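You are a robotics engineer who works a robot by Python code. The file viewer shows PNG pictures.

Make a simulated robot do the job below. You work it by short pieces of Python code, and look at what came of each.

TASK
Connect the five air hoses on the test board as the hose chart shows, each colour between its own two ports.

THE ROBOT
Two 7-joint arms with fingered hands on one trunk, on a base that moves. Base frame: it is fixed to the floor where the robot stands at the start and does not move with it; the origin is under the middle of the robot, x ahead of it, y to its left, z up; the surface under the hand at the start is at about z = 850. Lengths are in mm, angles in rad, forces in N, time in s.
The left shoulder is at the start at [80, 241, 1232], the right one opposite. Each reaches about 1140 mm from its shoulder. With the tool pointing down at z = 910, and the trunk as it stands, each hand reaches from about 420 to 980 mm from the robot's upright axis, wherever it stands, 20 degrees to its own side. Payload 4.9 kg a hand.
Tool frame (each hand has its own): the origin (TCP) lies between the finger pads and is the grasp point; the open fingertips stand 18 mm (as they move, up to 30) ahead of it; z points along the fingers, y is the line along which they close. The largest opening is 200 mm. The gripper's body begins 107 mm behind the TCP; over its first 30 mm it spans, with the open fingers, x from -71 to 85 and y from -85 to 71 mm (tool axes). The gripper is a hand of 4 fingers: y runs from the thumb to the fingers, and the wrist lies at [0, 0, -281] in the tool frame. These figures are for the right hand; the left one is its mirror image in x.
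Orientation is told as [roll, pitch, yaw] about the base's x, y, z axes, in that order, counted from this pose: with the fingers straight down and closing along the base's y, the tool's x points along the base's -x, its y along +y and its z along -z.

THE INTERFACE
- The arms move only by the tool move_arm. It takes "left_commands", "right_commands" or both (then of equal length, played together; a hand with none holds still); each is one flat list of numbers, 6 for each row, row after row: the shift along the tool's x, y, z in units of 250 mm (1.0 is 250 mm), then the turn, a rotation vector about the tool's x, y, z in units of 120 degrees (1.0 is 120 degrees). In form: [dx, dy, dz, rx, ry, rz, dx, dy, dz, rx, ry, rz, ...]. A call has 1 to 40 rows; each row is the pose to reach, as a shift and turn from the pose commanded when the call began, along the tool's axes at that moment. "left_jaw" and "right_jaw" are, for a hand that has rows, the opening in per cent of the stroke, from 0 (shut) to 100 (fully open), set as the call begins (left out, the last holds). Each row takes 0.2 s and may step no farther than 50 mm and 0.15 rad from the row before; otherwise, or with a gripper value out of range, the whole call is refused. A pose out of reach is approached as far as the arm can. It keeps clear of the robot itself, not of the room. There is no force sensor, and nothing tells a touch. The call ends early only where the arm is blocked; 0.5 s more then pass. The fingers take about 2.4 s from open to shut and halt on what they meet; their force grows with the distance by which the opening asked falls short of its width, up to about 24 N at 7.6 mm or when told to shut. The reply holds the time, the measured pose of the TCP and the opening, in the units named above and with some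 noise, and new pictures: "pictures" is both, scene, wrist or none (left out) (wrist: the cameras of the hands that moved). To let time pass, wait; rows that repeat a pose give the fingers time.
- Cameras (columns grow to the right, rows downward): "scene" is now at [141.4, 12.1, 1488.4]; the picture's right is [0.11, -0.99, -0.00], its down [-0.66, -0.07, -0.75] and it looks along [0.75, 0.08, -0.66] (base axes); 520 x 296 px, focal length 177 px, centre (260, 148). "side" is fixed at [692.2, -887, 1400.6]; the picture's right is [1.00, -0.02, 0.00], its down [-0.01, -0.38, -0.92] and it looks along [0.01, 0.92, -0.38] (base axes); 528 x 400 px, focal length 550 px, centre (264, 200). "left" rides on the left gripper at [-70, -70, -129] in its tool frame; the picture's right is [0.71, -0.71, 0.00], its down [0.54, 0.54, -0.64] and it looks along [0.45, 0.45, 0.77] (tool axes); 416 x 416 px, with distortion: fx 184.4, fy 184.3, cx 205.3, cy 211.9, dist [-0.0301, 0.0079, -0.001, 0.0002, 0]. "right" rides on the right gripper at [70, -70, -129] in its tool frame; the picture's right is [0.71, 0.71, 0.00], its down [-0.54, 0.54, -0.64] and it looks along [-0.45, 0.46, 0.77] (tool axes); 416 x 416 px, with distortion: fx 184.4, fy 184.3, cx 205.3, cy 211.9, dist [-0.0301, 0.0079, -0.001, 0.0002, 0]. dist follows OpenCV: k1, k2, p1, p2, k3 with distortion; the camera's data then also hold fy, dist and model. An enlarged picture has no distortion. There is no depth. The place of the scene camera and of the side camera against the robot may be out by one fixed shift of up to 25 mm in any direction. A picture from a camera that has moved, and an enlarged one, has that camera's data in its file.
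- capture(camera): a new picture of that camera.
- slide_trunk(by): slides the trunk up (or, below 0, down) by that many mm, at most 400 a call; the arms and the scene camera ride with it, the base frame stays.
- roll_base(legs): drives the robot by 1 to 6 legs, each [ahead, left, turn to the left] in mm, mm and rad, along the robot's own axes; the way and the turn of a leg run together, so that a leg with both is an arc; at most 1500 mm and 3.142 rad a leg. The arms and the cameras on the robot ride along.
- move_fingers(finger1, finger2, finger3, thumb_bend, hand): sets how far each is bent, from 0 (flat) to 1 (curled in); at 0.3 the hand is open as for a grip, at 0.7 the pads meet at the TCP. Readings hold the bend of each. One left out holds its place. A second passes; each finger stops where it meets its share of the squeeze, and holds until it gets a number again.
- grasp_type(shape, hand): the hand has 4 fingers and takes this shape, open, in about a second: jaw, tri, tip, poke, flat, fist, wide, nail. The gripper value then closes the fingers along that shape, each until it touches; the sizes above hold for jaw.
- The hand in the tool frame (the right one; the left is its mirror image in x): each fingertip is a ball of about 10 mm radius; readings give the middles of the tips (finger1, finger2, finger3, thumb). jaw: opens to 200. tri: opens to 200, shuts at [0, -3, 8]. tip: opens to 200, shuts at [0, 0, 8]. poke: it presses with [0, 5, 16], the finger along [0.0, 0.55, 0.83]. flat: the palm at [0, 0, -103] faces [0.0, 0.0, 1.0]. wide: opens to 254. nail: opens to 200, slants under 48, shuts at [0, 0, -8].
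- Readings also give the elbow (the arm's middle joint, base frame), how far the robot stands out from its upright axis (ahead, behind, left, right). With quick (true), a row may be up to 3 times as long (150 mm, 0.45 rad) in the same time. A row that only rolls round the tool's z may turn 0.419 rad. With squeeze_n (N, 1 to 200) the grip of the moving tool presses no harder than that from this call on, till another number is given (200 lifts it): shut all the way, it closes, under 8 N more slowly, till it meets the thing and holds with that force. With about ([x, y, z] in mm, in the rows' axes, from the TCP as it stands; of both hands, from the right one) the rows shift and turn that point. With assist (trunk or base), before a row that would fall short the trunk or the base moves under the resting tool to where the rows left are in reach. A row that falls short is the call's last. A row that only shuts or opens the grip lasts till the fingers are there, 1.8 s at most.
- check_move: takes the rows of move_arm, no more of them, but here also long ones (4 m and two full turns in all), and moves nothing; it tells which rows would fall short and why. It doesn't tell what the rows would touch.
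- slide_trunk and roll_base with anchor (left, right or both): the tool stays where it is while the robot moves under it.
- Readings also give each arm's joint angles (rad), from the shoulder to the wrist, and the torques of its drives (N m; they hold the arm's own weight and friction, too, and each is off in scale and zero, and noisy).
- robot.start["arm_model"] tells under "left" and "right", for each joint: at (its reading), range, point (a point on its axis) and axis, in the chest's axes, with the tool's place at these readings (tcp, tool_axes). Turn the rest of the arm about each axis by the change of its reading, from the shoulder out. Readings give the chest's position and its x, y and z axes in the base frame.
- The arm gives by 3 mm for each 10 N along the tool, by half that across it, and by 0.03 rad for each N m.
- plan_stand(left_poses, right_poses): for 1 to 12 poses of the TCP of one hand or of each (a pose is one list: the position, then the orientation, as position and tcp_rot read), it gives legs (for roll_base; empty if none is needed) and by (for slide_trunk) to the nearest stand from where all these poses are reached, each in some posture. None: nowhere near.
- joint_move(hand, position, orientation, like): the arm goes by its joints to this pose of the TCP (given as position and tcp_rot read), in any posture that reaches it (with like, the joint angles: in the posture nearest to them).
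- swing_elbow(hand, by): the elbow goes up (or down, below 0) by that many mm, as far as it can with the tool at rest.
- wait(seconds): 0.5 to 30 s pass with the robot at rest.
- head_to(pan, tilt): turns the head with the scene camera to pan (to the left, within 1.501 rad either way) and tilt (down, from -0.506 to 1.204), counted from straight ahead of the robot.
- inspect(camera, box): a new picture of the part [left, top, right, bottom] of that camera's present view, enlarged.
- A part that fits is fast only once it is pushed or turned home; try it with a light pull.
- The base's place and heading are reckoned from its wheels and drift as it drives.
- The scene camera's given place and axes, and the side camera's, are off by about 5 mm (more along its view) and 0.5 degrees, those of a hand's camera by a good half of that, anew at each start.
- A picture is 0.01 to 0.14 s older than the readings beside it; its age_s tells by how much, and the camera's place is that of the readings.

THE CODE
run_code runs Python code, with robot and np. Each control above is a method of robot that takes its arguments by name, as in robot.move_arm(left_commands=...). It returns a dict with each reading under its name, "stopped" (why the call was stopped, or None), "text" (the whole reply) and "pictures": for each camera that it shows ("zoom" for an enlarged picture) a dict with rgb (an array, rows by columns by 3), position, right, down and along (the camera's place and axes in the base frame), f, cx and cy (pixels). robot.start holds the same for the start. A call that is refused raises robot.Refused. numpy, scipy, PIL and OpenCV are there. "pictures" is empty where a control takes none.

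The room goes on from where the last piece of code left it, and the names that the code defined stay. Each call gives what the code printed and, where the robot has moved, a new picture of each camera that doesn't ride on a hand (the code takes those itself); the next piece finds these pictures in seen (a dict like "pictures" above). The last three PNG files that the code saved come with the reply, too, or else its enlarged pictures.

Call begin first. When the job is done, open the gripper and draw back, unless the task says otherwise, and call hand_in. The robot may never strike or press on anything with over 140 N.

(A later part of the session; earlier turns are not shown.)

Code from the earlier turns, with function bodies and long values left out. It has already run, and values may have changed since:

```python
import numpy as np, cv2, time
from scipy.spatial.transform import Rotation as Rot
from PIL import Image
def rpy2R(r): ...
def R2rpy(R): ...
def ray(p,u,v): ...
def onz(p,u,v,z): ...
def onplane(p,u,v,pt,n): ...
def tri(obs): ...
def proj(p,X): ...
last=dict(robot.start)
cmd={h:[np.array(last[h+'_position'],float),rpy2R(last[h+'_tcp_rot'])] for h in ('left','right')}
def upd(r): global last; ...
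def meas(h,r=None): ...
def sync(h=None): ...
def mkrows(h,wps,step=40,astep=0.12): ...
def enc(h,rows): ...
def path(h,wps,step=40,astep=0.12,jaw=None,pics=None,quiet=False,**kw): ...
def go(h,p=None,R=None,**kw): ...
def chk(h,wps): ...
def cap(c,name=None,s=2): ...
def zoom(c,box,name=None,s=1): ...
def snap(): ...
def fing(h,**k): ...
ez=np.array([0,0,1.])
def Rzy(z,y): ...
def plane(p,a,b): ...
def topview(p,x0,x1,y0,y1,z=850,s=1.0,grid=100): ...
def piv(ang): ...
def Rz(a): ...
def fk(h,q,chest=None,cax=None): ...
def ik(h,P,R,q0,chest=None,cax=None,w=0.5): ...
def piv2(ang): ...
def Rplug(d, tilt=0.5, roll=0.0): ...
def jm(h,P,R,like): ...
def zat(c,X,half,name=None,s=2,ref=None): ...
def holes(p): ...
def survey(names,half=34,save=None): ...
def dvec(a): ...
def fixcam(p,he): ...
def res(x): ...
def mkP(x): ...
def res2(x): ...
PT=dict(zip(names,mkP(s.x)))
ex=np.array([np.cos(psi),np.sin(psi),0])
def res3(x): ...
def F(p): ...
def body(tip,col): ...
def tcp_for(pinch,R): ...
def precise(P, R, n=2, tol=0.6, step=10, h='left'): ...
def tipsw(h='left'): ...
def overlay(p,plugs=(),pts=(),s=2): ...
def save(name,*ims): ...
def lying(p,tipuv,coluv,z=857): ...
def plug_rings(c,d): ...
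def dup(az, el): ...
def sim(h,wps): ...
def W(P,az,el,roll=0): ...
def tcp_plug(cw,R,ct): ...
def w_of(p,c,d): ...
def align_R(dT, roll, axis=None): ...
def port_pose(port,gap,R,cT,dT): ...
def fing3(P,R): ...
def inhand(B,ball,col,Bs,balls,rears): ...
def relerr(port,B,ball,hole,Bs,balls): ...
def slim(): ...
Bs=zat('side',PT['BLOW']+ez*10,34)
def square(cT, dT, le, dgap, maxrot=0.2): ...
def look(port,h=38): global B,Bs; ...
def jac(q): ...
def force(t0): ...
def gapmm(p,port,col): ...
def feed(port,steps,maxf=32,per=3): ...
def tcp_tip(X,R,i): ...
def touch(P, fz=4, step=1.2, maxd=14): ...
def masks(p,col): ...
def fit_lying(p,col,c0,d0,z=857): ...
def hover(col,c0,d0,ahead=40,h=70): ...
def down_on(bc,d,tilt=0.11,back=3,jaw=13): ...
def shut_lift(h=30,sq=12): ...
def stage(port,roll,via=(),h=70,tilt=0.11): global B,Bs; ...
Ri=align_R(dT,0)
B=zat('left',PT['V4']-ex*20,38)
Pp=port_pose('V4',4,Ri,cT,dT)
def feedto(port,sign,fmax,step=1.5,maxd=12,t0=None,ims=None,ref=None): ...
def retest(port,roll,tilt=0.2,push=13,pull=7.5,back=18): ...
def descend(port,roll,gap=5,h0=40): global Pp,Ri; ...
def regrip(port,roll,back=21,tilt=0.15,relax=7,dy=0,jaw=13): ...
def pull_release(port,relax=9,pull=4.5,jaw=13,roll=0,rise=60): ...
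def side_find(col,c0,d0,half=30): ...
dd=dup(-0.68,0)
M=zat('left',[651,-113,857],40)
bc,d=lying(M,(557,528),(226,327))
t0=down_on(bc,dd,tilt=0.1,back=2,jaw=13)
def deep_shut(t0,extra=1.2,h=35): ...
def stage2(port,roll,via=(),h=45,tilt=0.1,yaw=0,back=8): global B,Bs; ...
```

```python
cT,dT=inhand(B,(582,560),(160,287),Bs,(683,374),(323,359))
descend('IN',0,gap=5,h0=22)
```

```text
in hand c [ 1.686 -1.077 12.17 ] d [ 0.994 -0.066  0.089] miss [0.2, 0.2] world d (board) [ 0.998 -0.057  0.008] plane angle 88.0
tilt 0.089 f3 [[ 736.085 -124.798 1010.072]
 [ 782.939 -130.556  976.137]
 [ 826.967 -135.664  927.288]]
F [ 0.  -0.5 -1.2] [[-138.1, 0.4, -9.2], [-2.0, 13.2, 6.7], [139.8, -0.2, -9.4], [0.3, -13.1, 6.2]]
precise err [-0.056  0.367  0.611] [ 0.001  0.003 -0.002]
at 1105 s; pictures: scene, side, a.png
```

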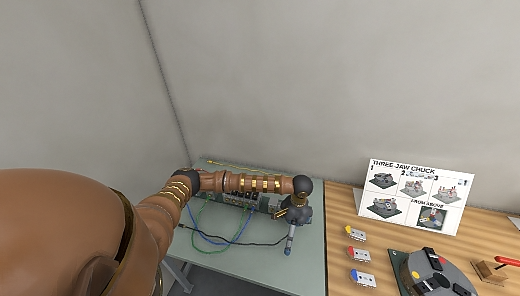

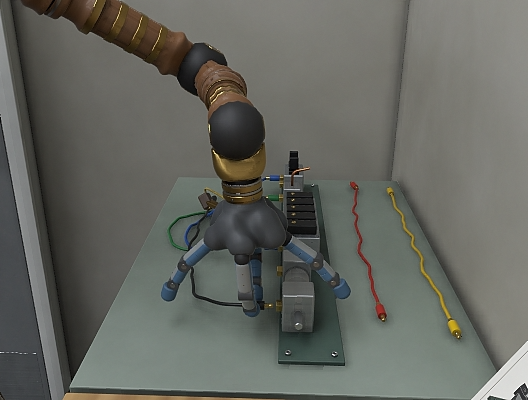

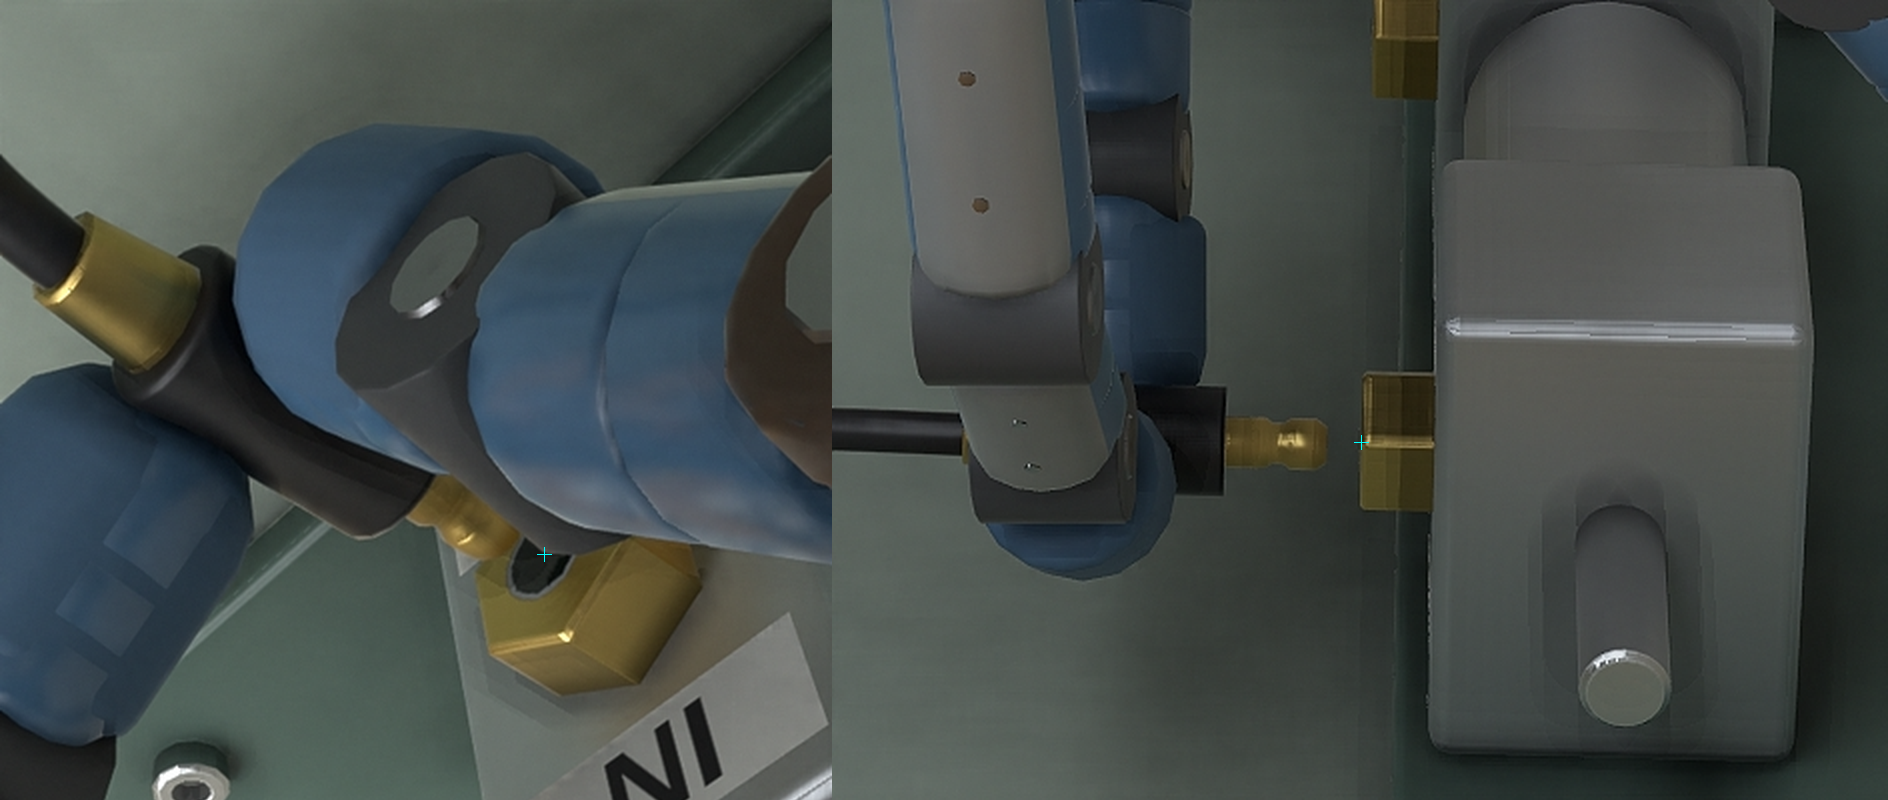

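```python
le,gap=relerr('IN',B,(483,526),(540,562),Bs,(1302-832,444))
square(cT,dT,le,gap-1.5)
feed('IN',[3,6,9,12,15,18,20,22,24],maxf=18)
```

```text
hole [ 724.225 -120.032  893.937] [0.1, 0.1] ball [ 716.538 -119.73   893.778] [0.4, 0.4] ball-hole lateral (y,z) [-0.253 -0.359] gap 4.4
turn 0.004
3 moved [ 5.  -1.  -1.2] F [-0.3  0.2  0.9] [-2.0, 13.2, 6.7] [0.3, -13.1, 6.2]
6 moved [ 6.7 -0.9  0.6] F [ 2.3 -0.7  0.8] [-2.0, 13.2, 6.7] [0.3, -13.1, 6.2]
9 moved [ 9.2 -1.2 -0.5] F [ 5.9 -1.7  0.1] [-2.0, 13.2, 6.7] [0.3, -13.1, 6.2]
12 moved [10.4 -1.4 -0.6] F [ 5.8 -1.8  0.2] [-2.0, 13.2, 6.7] [0.3, -13.1, 6.2]
15 moved [13.5 -1.  -0.5] F [ 9.2 -2.7 -0.1] [-2.0, 13.2, 6.7] [0.3, -13.1, 6.2]
18 moved [14.  -0.8 -0.4] F [12.9 -3.5  0.3] [-1.8, 13.6, 5.4] [0.3, -13.1, 6.2]
20 moved [15.2 -1.2  0.3] F [15.5 -4.7 -1. ] [-2.5, 12.8, 5.9] [0.3, -13.1, 6.2]
22 moved [19.9 -0.8 -0.8] F [12.2 -4.2  0.6] [-2.5, 12.8, 5.9] [0.3, -13.1, 6.2]
24 moved [18.8 -0.5 -0.2] F [16.4 -4.5  0.6] [-3.7, 13.0, 5.4] [0.3, -13.1, 6.2]
at 1117 s; pictures: scene, side, b.png, a.png
```

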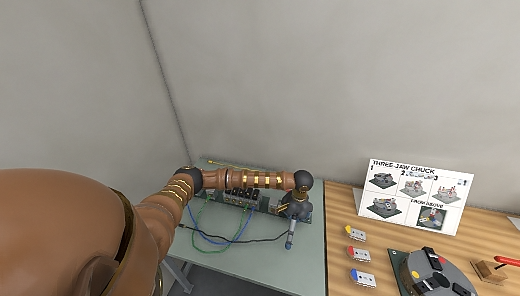

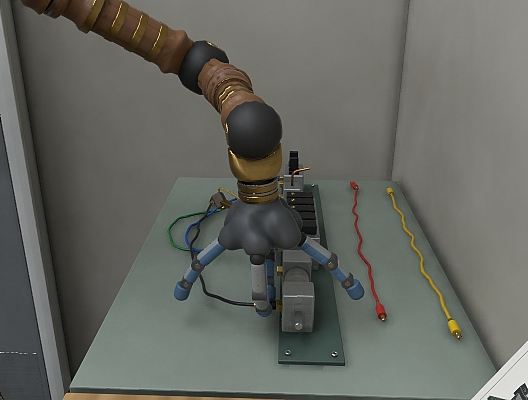

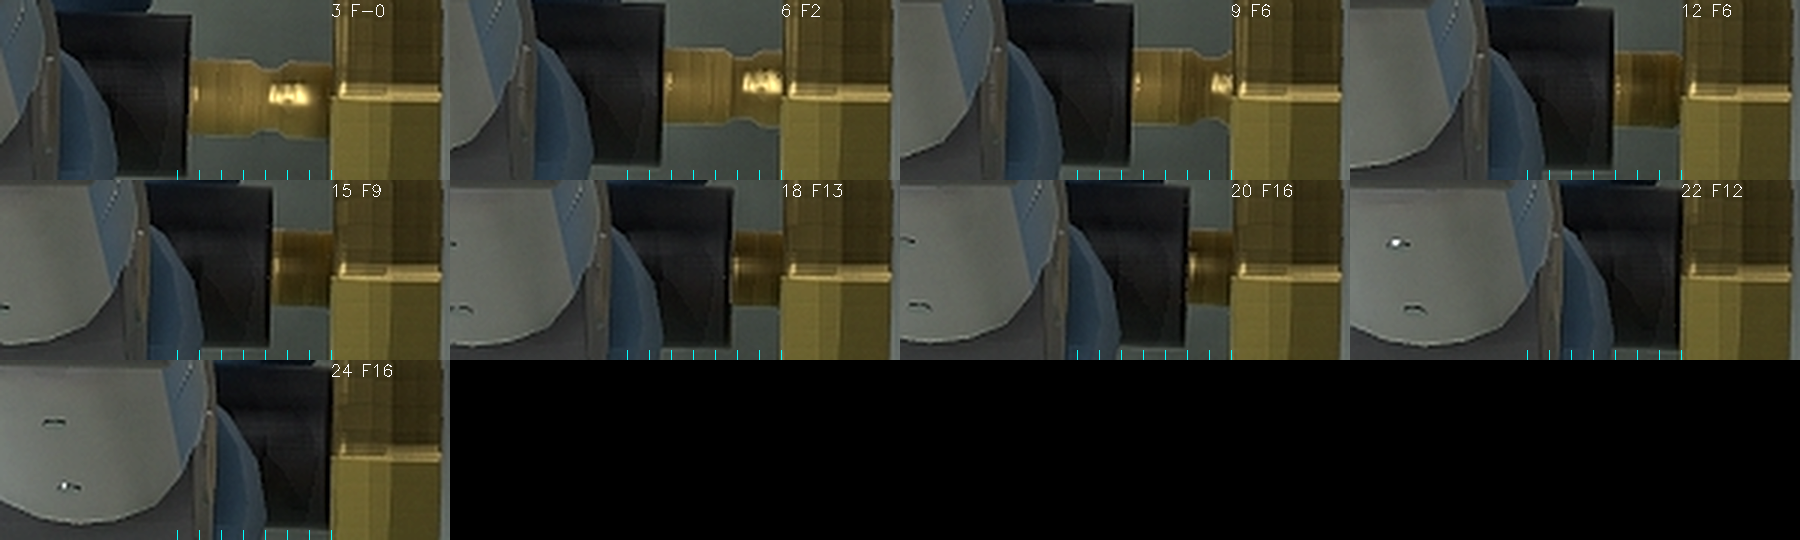

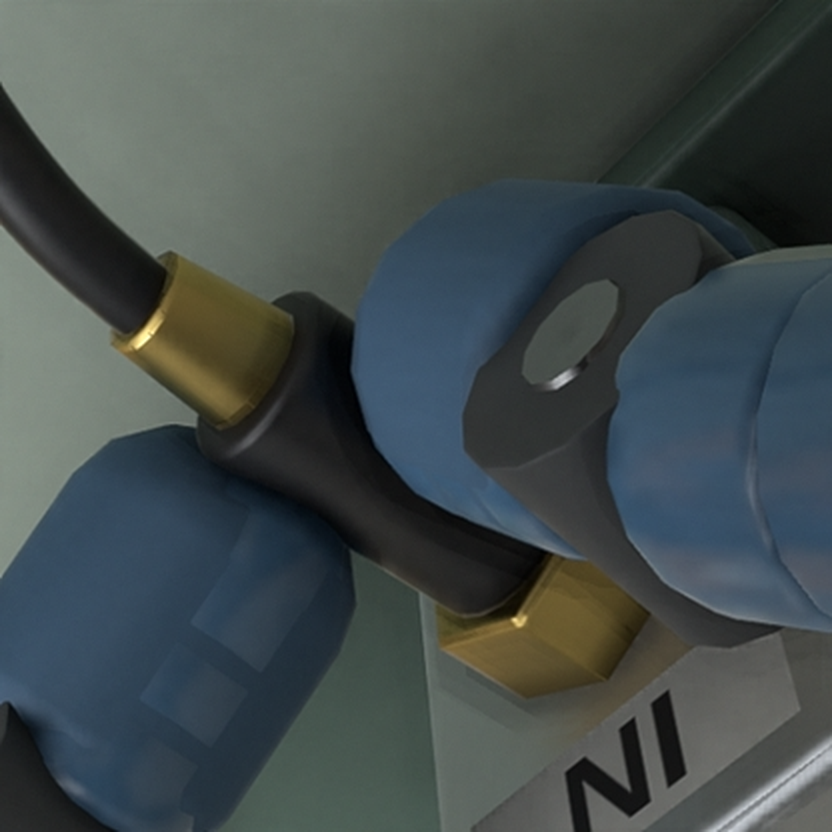

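```python
pull_release('IN',relax=9,jaw=13)
wp=[W([670,-100,1070],0,0.1),W([640,250,1070],0.8,0.05),W([600,440,1000],1.45,0.05)]
if sim('left',wp):
    r=path('left',wp,step=35);r=upd(robot.wait(seconds=0.5));print(r['left_joint angles'],r['left_elbow'])
    ref=cap('left');save('c.png',overlay(ref),topview(F(ref),460,780,240,560,857,2.6,20))
```

```text
neutral [-0.6, 13.7, 5.4] [0.3, -13.1, 6.2]
  -1.5 F [-3.6  2.2  0.4] [-0.6, 13.7, 5.4] [0.3, -13.1, 6.2]
  -3.0 F [-5.2  2.3 -0. ] [0.1, 12.3, 6.2] [0.3, -13.1, 6.2]
  -4.5 F [-1.8  2.7 -4.6] [2.9, 11.2, 5.5] [-0.5, -12.0, 4.9]
  -6.0 F [-4.   2.3 -3.7] [3.4, 10.3, 3.3] [-0.7, -10.9, 5.0]
  -7.5 F [-3.1  1.7 -5.2] [4.2, 10.0, 5.4] [-0.1, -8.1, 3.1]
left at [ 601.9  440.4 1001.6] rpy [ 0.001  0.05  -1.755] err [1.9 0.4 1.6] 0.003 w 26.3 t 1136.1
[1.861, 1.724, -2.058, 2.115, 1.395, -1.093, 0.387] [269.3, 580.0, 1481.3]
at 1137 s; pictures: scene, side, b.png, a.png, c.png
```

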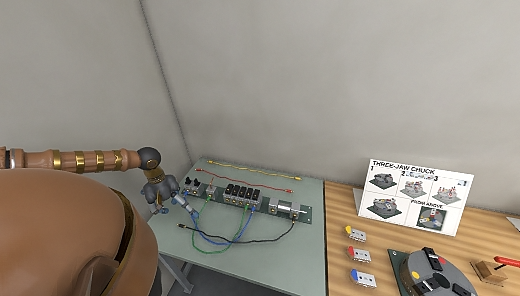

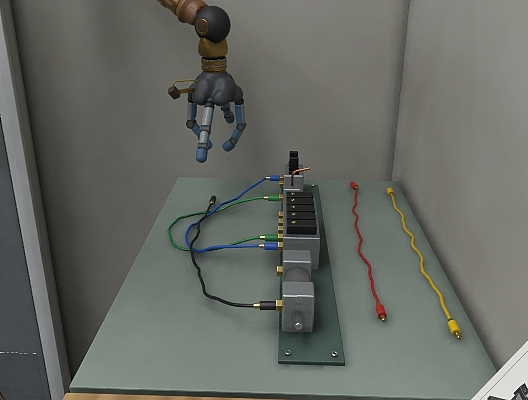

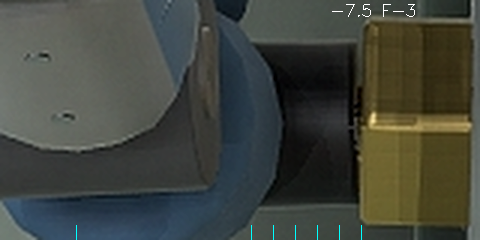

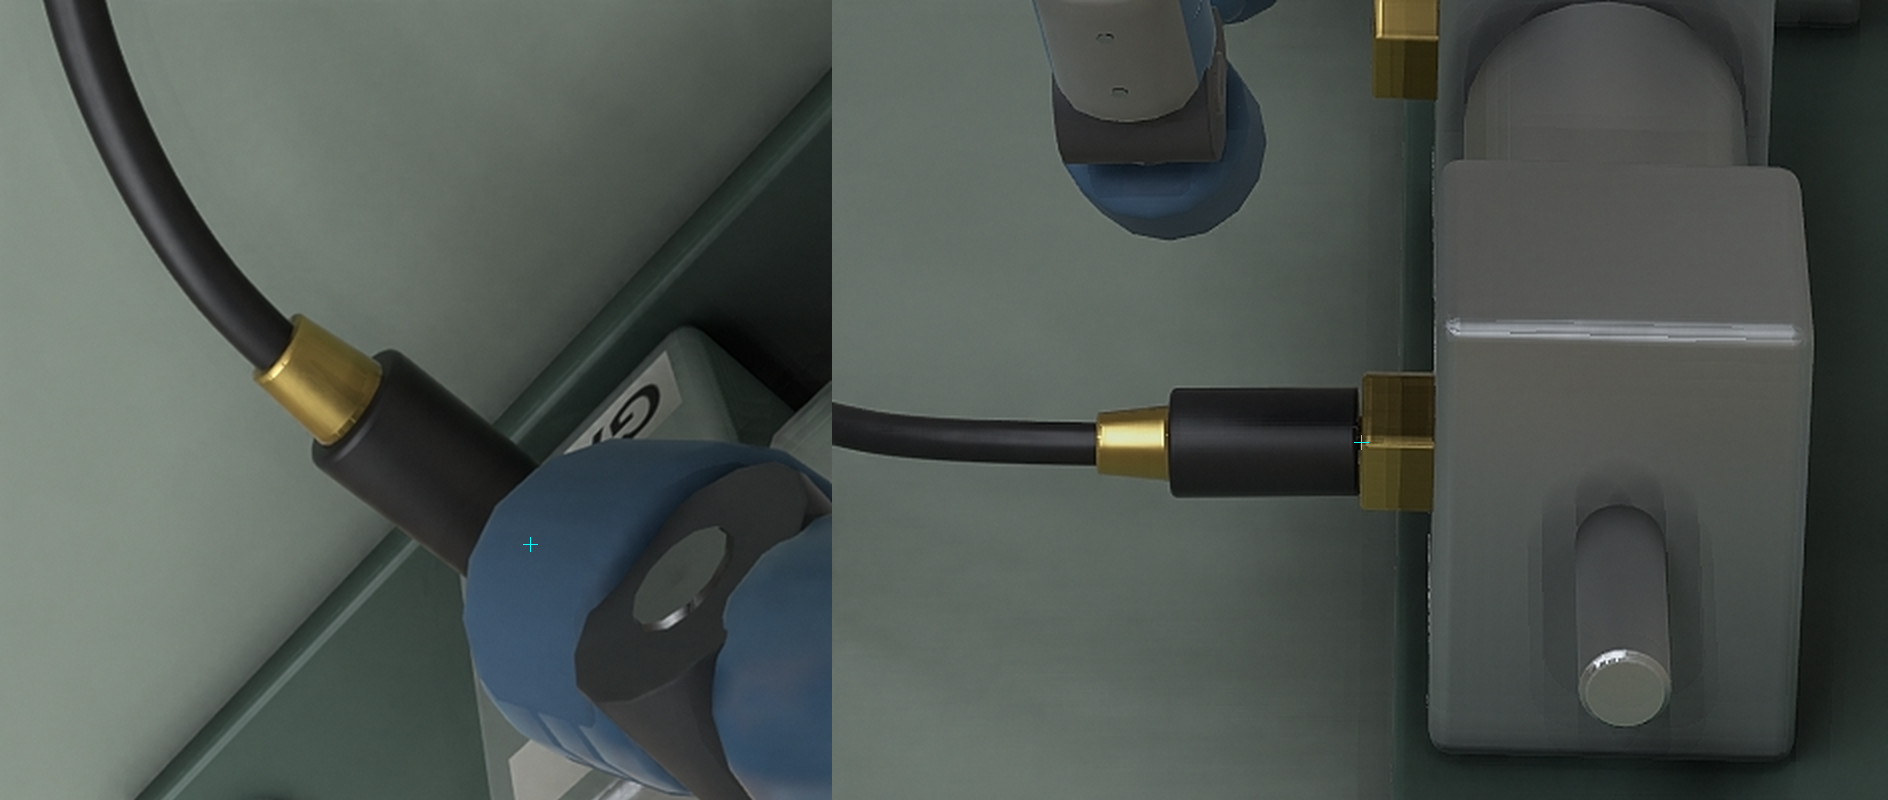

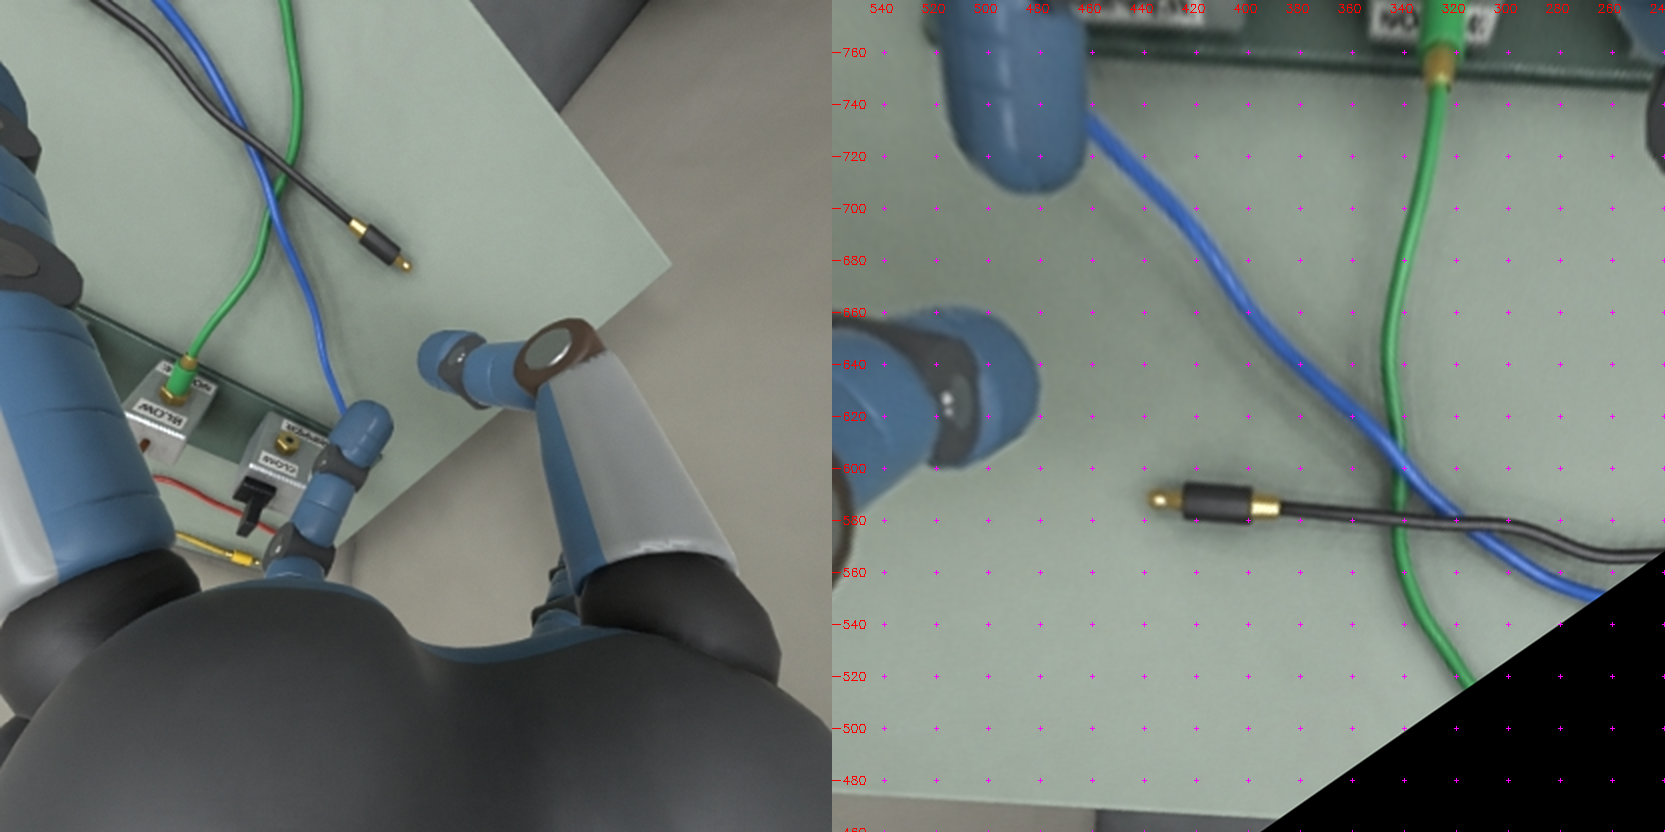

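```python
dd=dup(1.5,0)
wp=[W([590,445,935],1.5,0.05)]
print(sim('left',wp+[W([587,409,866],1.5,0.08)]))
r=path('left',wp,step=20);r=upd(robot.wait(seconds=0.5));print(r['left_joint angles'])
M=zat('left',[587,411,857],42);S=zat('side',[587,400,857],25);save('a.png',overlay(M),overlay(S))
```

```text
True
left at [591.9 444.8 935.5] rpy [-0.007  0.05  -1.708] err [ 1.9 -0.2  0.5] 0.009 w 26.3 t 1137.9
[1.817, 1.672, -2.194, 2.056, 1.299, -1.002, 0.463]
at 1138 s; pictures: scene, side, a.png
```

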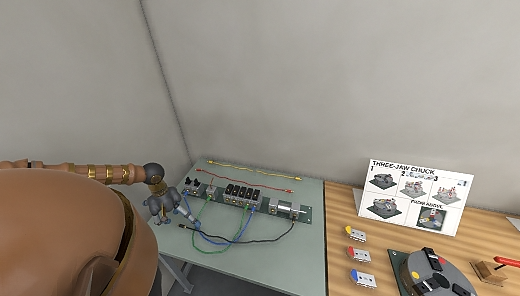

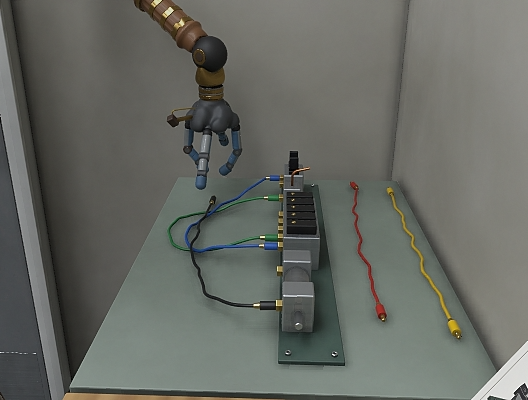

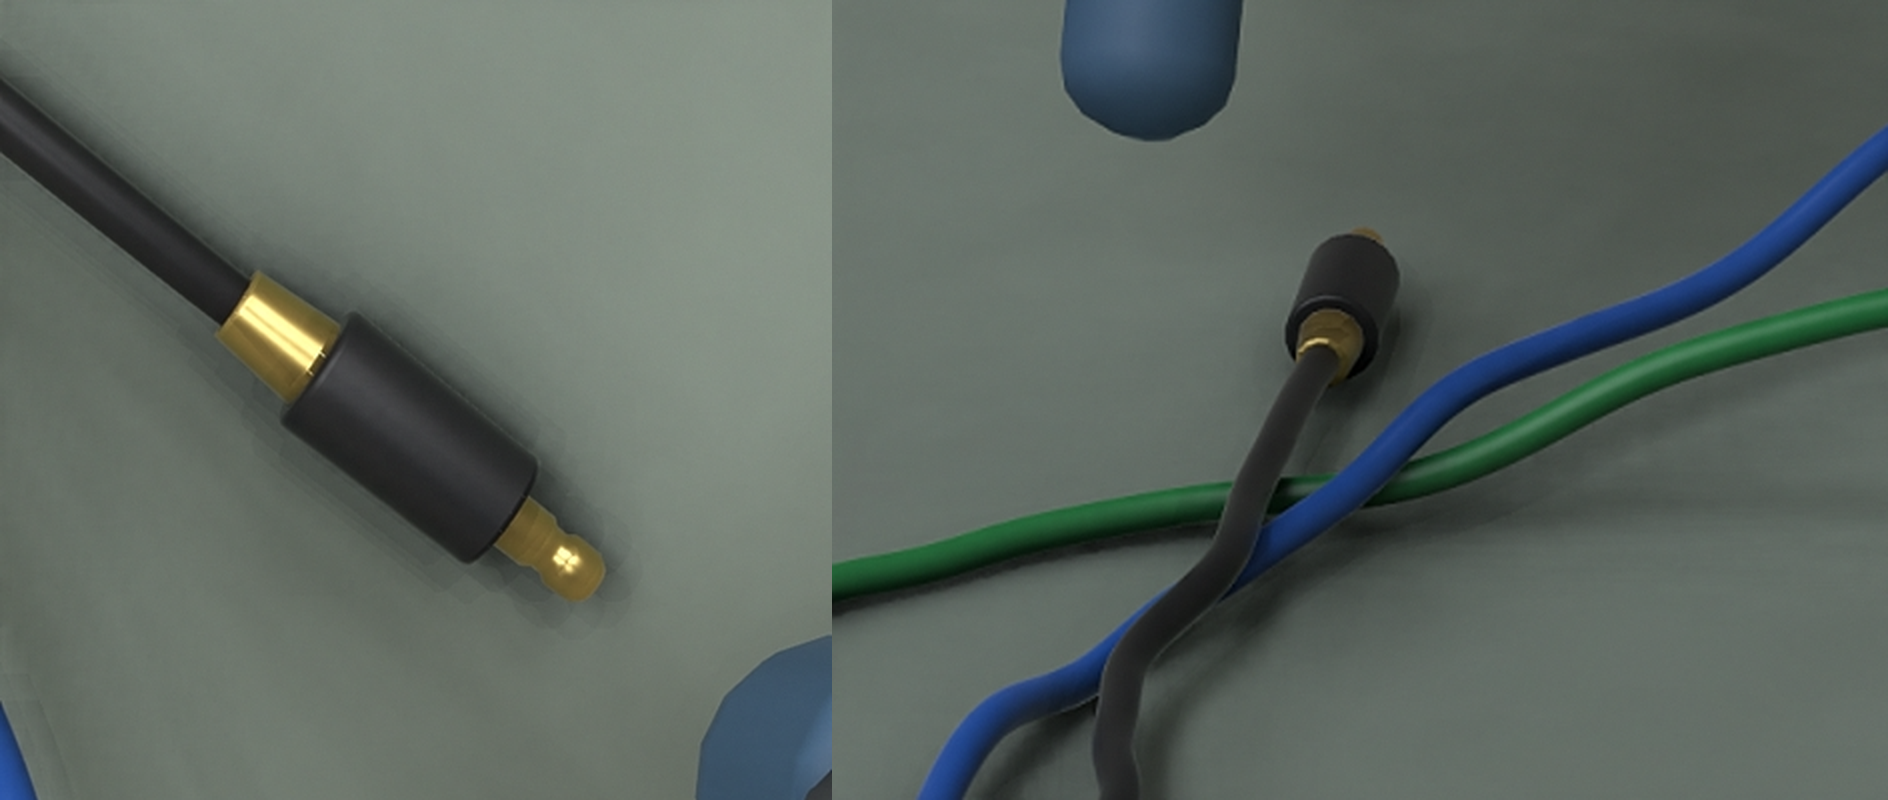

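```python
bc,d=lying(M,(574,569),(238,302))
t0=down_on(bc,d,tilt=0.11,back=2,jaw=13);print(last['left_fingertips'])
A=zat('left',bc,45);S=zat('side',[587,350,857],35);save('b.png',overlay(A,[(bc,d)]),overlay(S))
```

```text
centre [586.047 411.698 857.   ] d [0.076 0.997 0.   ] len 47.0
precise err [-0.627  0.472 -1.152] [ 0.004 -0.    -0.003]
touch after 3.6 F [ 0.5 -0.9 -4.4] lag 3.3 tips z [866.9 863.4 900.8 862.8]
[[-145.2, -0.1, -12.9], [-0.4, 23.3, 7.1], [146.3, -0.1, -13.6], [0.3, -21.9, 8.0]]
at 1146 s; pictures: scene, side, b.png
```

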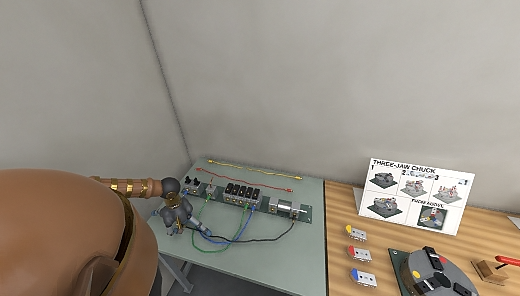

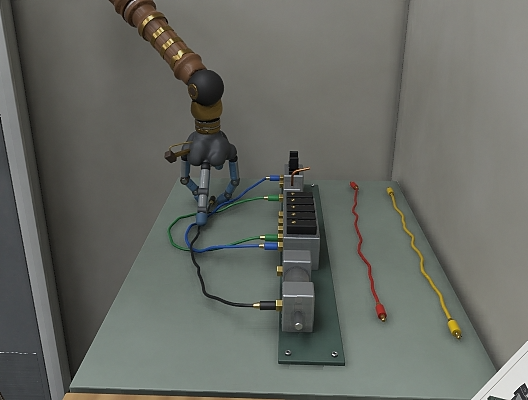

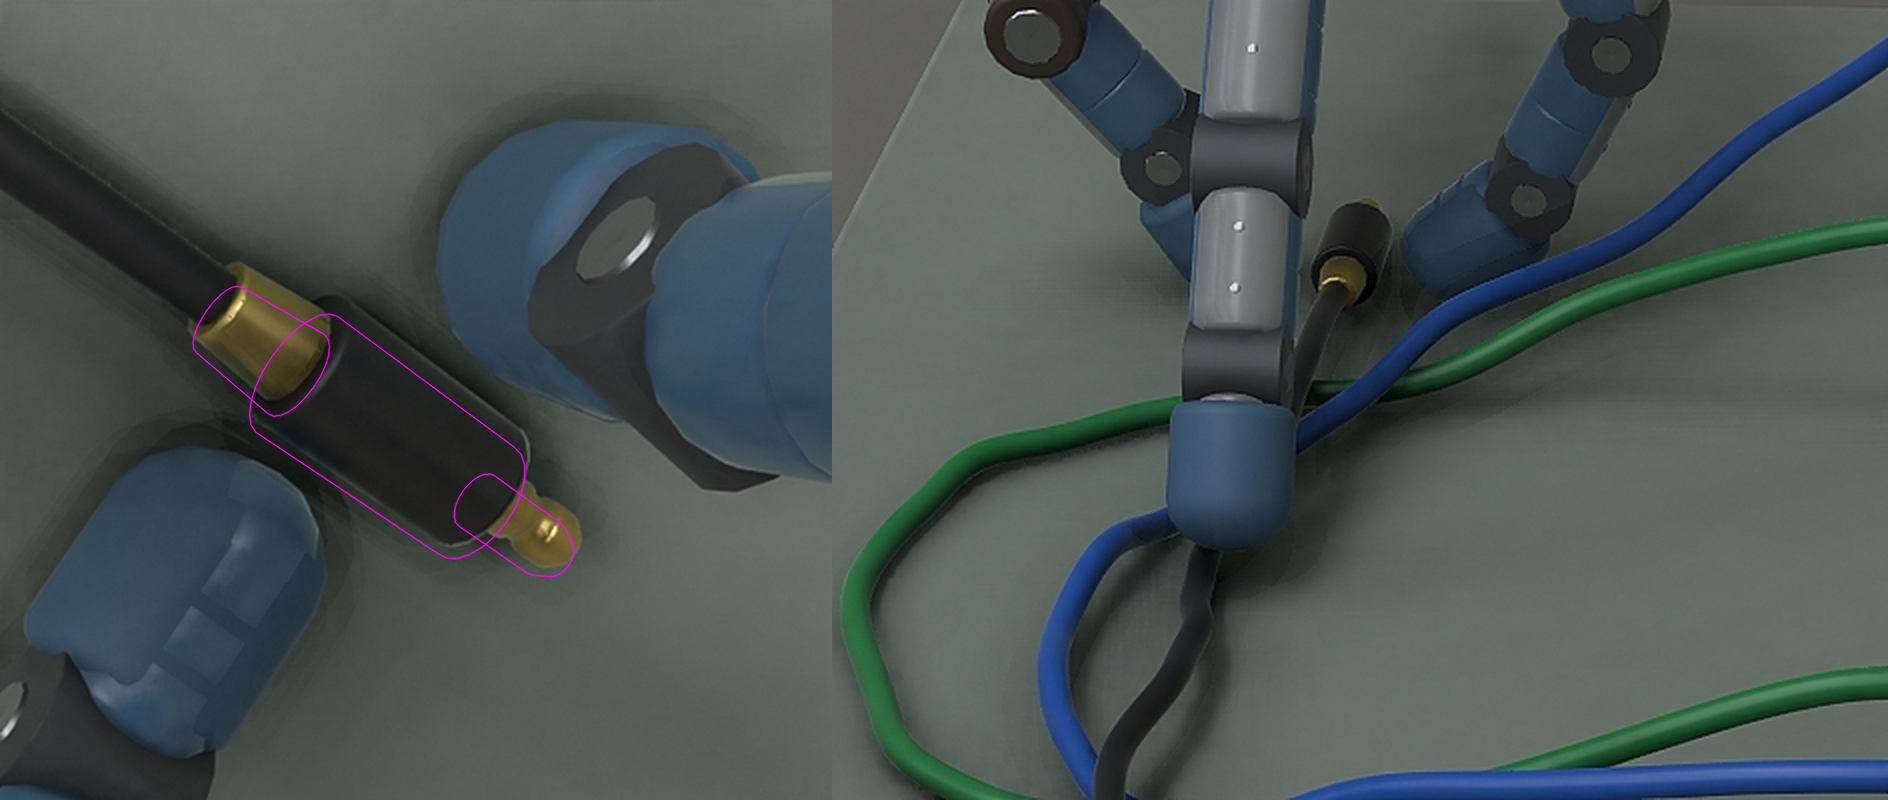

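```python
r=go('left',cmd['left'][0]-ez*1.0,quiet=True);print(np.round(force(t0),1),np.round(tipsw()[:,2],1))
deep_shut(t0,extra=1.0,h=35)
```

```text
[ 0.8 -1.1 -7. ] [866.4 863.2 900.8 862.6]
press [-0.9 -1.9 -9.6]
shut [[-145.2, -0.1, -12.9], [1.0, 15.3, 8.7], [146.3, -0.1, -13.6], [0.1, -14.9, 8.1]] [  0.7  -0.9 -11.1] [867.  862.1 900.9 862.7]
wait [[-140.9, 0.4, -8.9], [1.7, 14.3, 8.4], [139.9, 0.7, -7.6], [-0.1, -13.0, 7.8]] [ 0.2  0.3 -9.6] [862.5 861.2 892.6 861.7]
lift [[-116.0, -0.2, 6.4], [1.7, 14.3, 8.4], [115.8, 0.1, 7.1], [-0.1, -13.0, 7.8]] 8.7
at 1150 s; pictures: scene, side, a.png
```

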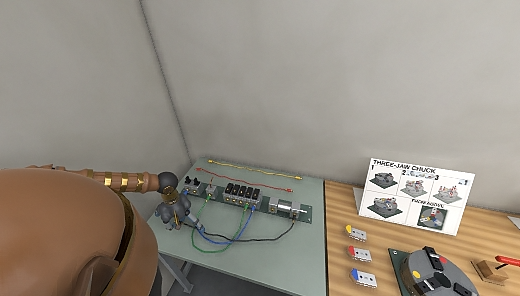

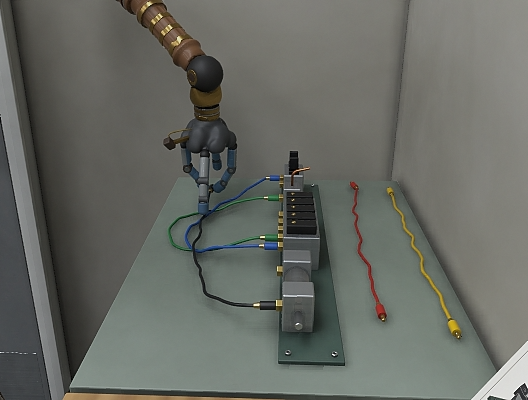

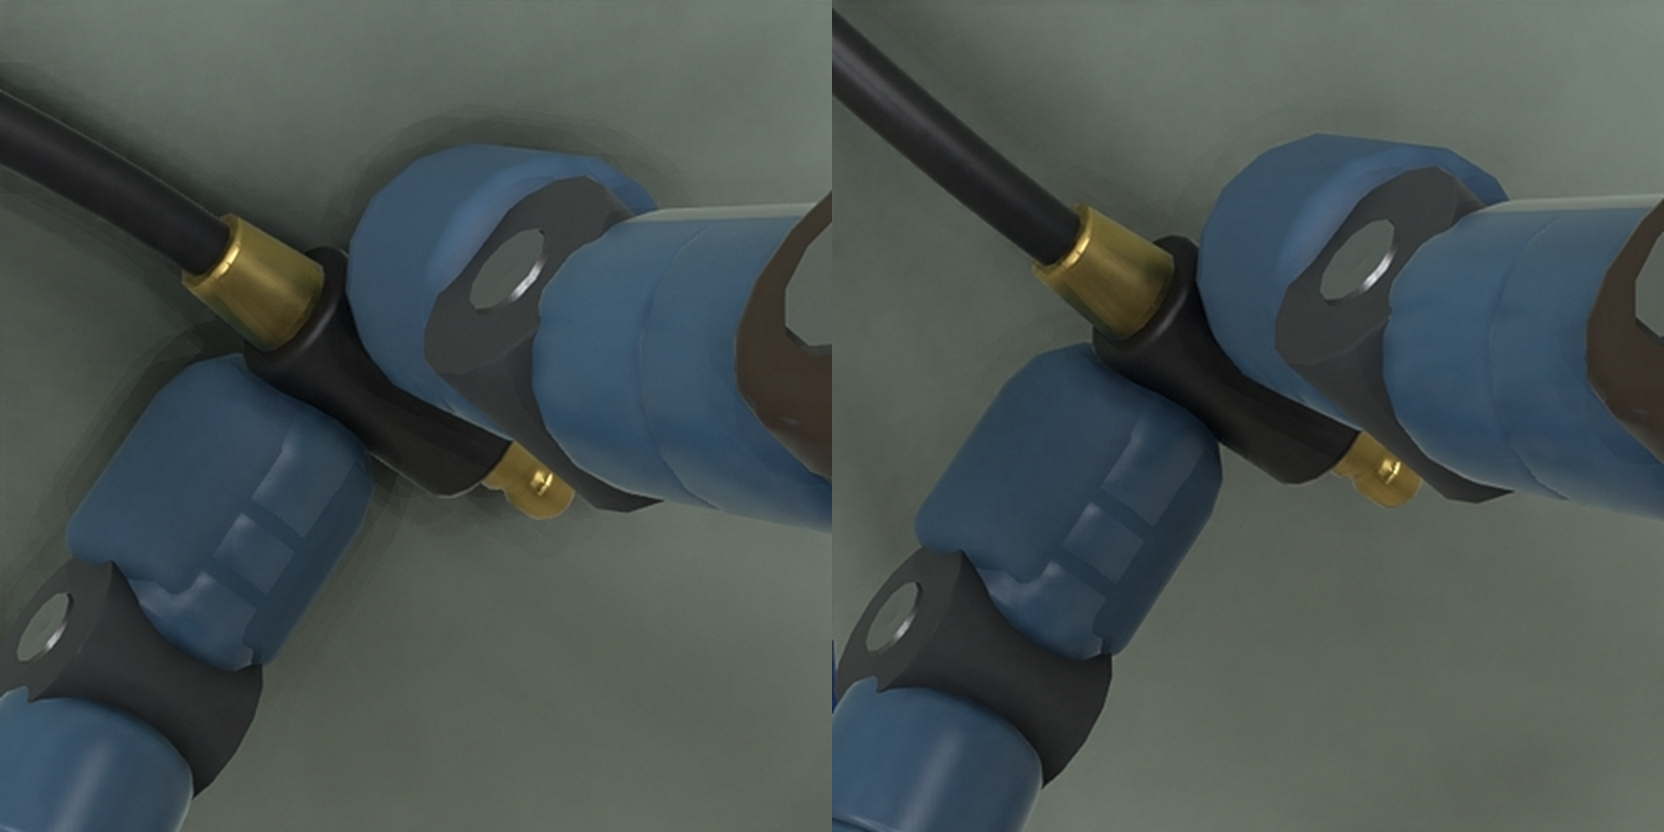

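```python
r=fing('left',finger1=0.0,finger3=0.0)
stage2('V3',0.25,via=[W([590,380,970],1.1,0.1),W([610,280,990],0.3,0.1,0.1),W([660,200,990],-0.06,0.12,0.25)],h=60,tilt=0.12,back=6)
```

```text
{'finger1': 0.0, 'finger3': 0.0} [[-140.2, 0.4, -9.9], [1.7, 14.3, 8.4], [139.9, -0.1, -10.0], [-0.1, -13.0, 7.8]] [0.01, 0.69, 0.05, 0.68] 126.7
left at [705.4 178.3 962.1] rpy [0.25  0.116 3.11 ] err [ 0.294 -1.981 -0.252] 0.002 w 126.8 t 1156.8
[[-140.2, 0.4, -9.9], [1.7, 14.3, 8.4], [139.9, -0.1, -10.0], [-0.1, -13.0, 7.8]] [1.398, 1.712, -2.178, 2.096, 1.443, -0.705, -0.651]
at 1157 s; pictures: scene, side, a.png
```

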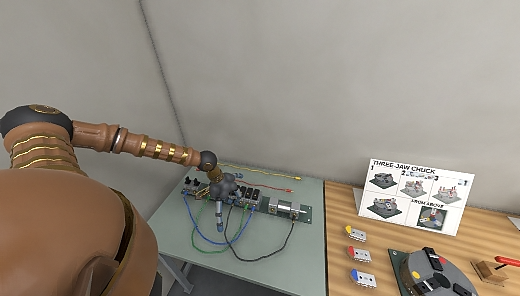

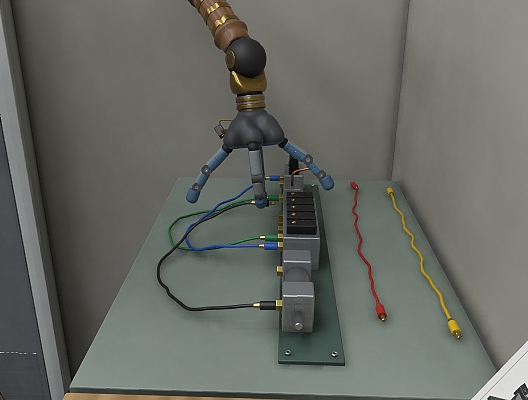

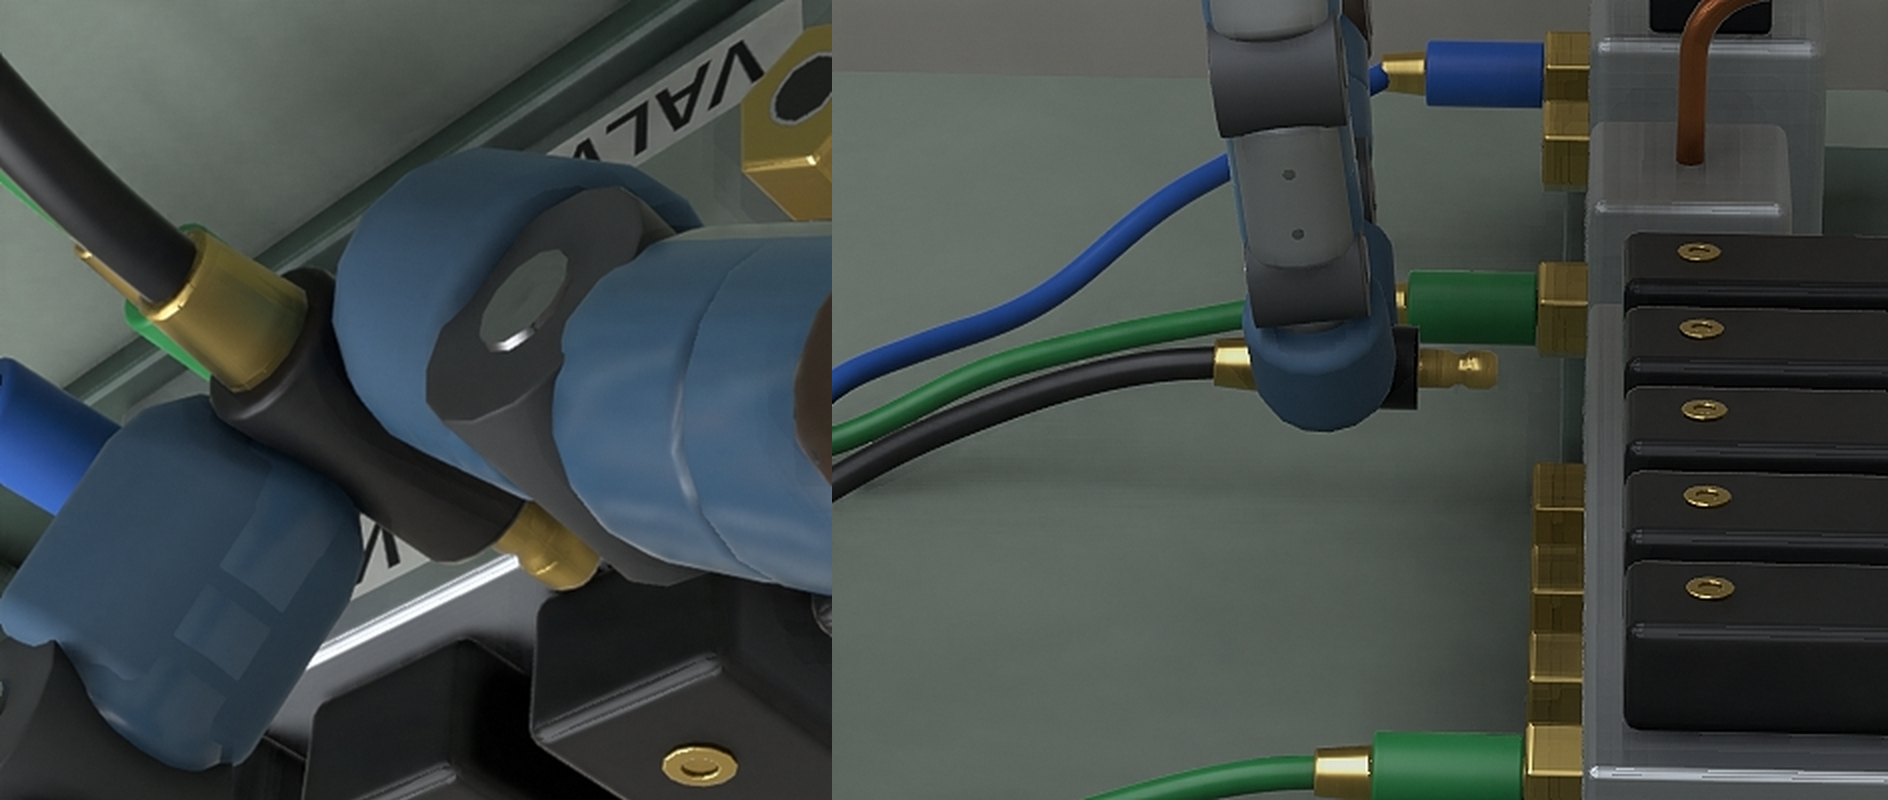

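```python
cT,dT=inhand(B,(564,556),(173,277),Bs,(647,370),(383,363))
def descend(port,roll,gap=5,h0=40,mintilt=None):
    global Ri,Pp
    Ri=align_R(dT,roll);up=Rot.from_rotvec(-ex*roll).as_matrix()@ez
    tl=np.arcsin(Ri[:,0]@up)
    if mintilt and tl<mintilt: Ri=Rot.from_rotvec(-np.cross(up,ex)*(mintilt-tl)).as_matrix()@Ri
    Pp=port_pose(port,gap,Ri,cT,dT)
    print('tilt',round(tl,3),round(np.arcsin(Ri[:,0]@up),3),'f3',fing3(Pp,Ri))
    r=path('left',[(Pp+up*h0,Ri),(Pp+up*15,Ri)],step=10,astep=0.04,quiet=True);r=upd(robot.wait(seconds=0.5));t0=np.array(last['left_joint torques'])
    r=go('left',Pp+up*2,Ri,step=4,quiet=True);r=upd(robot.wait(seconds=0.5));f=force(t0);print('F',np.round(f,1),r['left_fingertips'])
    if np.linalg.norm(f)<3.5: precise(Pp,Ri,n=2);print('F',np.round(force(t0),1))
    look(port)
descend('V3',0.25,gap=3.5,mintilt=0.15)
```

```text
in hand c [ 2.247 -0.368 14.419] d [0.991 0.003 0.132] miss [0.3, 0.3] world d (board) [ 1.    -0.007 -0.011] plane angle 70.0
tilt 0.132 0.15 f3 [[ 748.721  189.641 1010.008]
 [ 797.362  179.161  979.938]
 [ 843.834  165.313  935.84 ]]
F [-0.2 -0.3 -0.4] [[-140.2, 0.4, -9.9], [1.7, 14.3, 8.4], [139.9, -0.1, -10.0], [-0.1, -13.0, 7.8]]
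precise err [-0.757 -0.315  0.457] [ 0.004  0.008 -0.003]
F [ 0.1 -0.2 -0.6]
at 1163 s; pictures: scene, side, a.png
```

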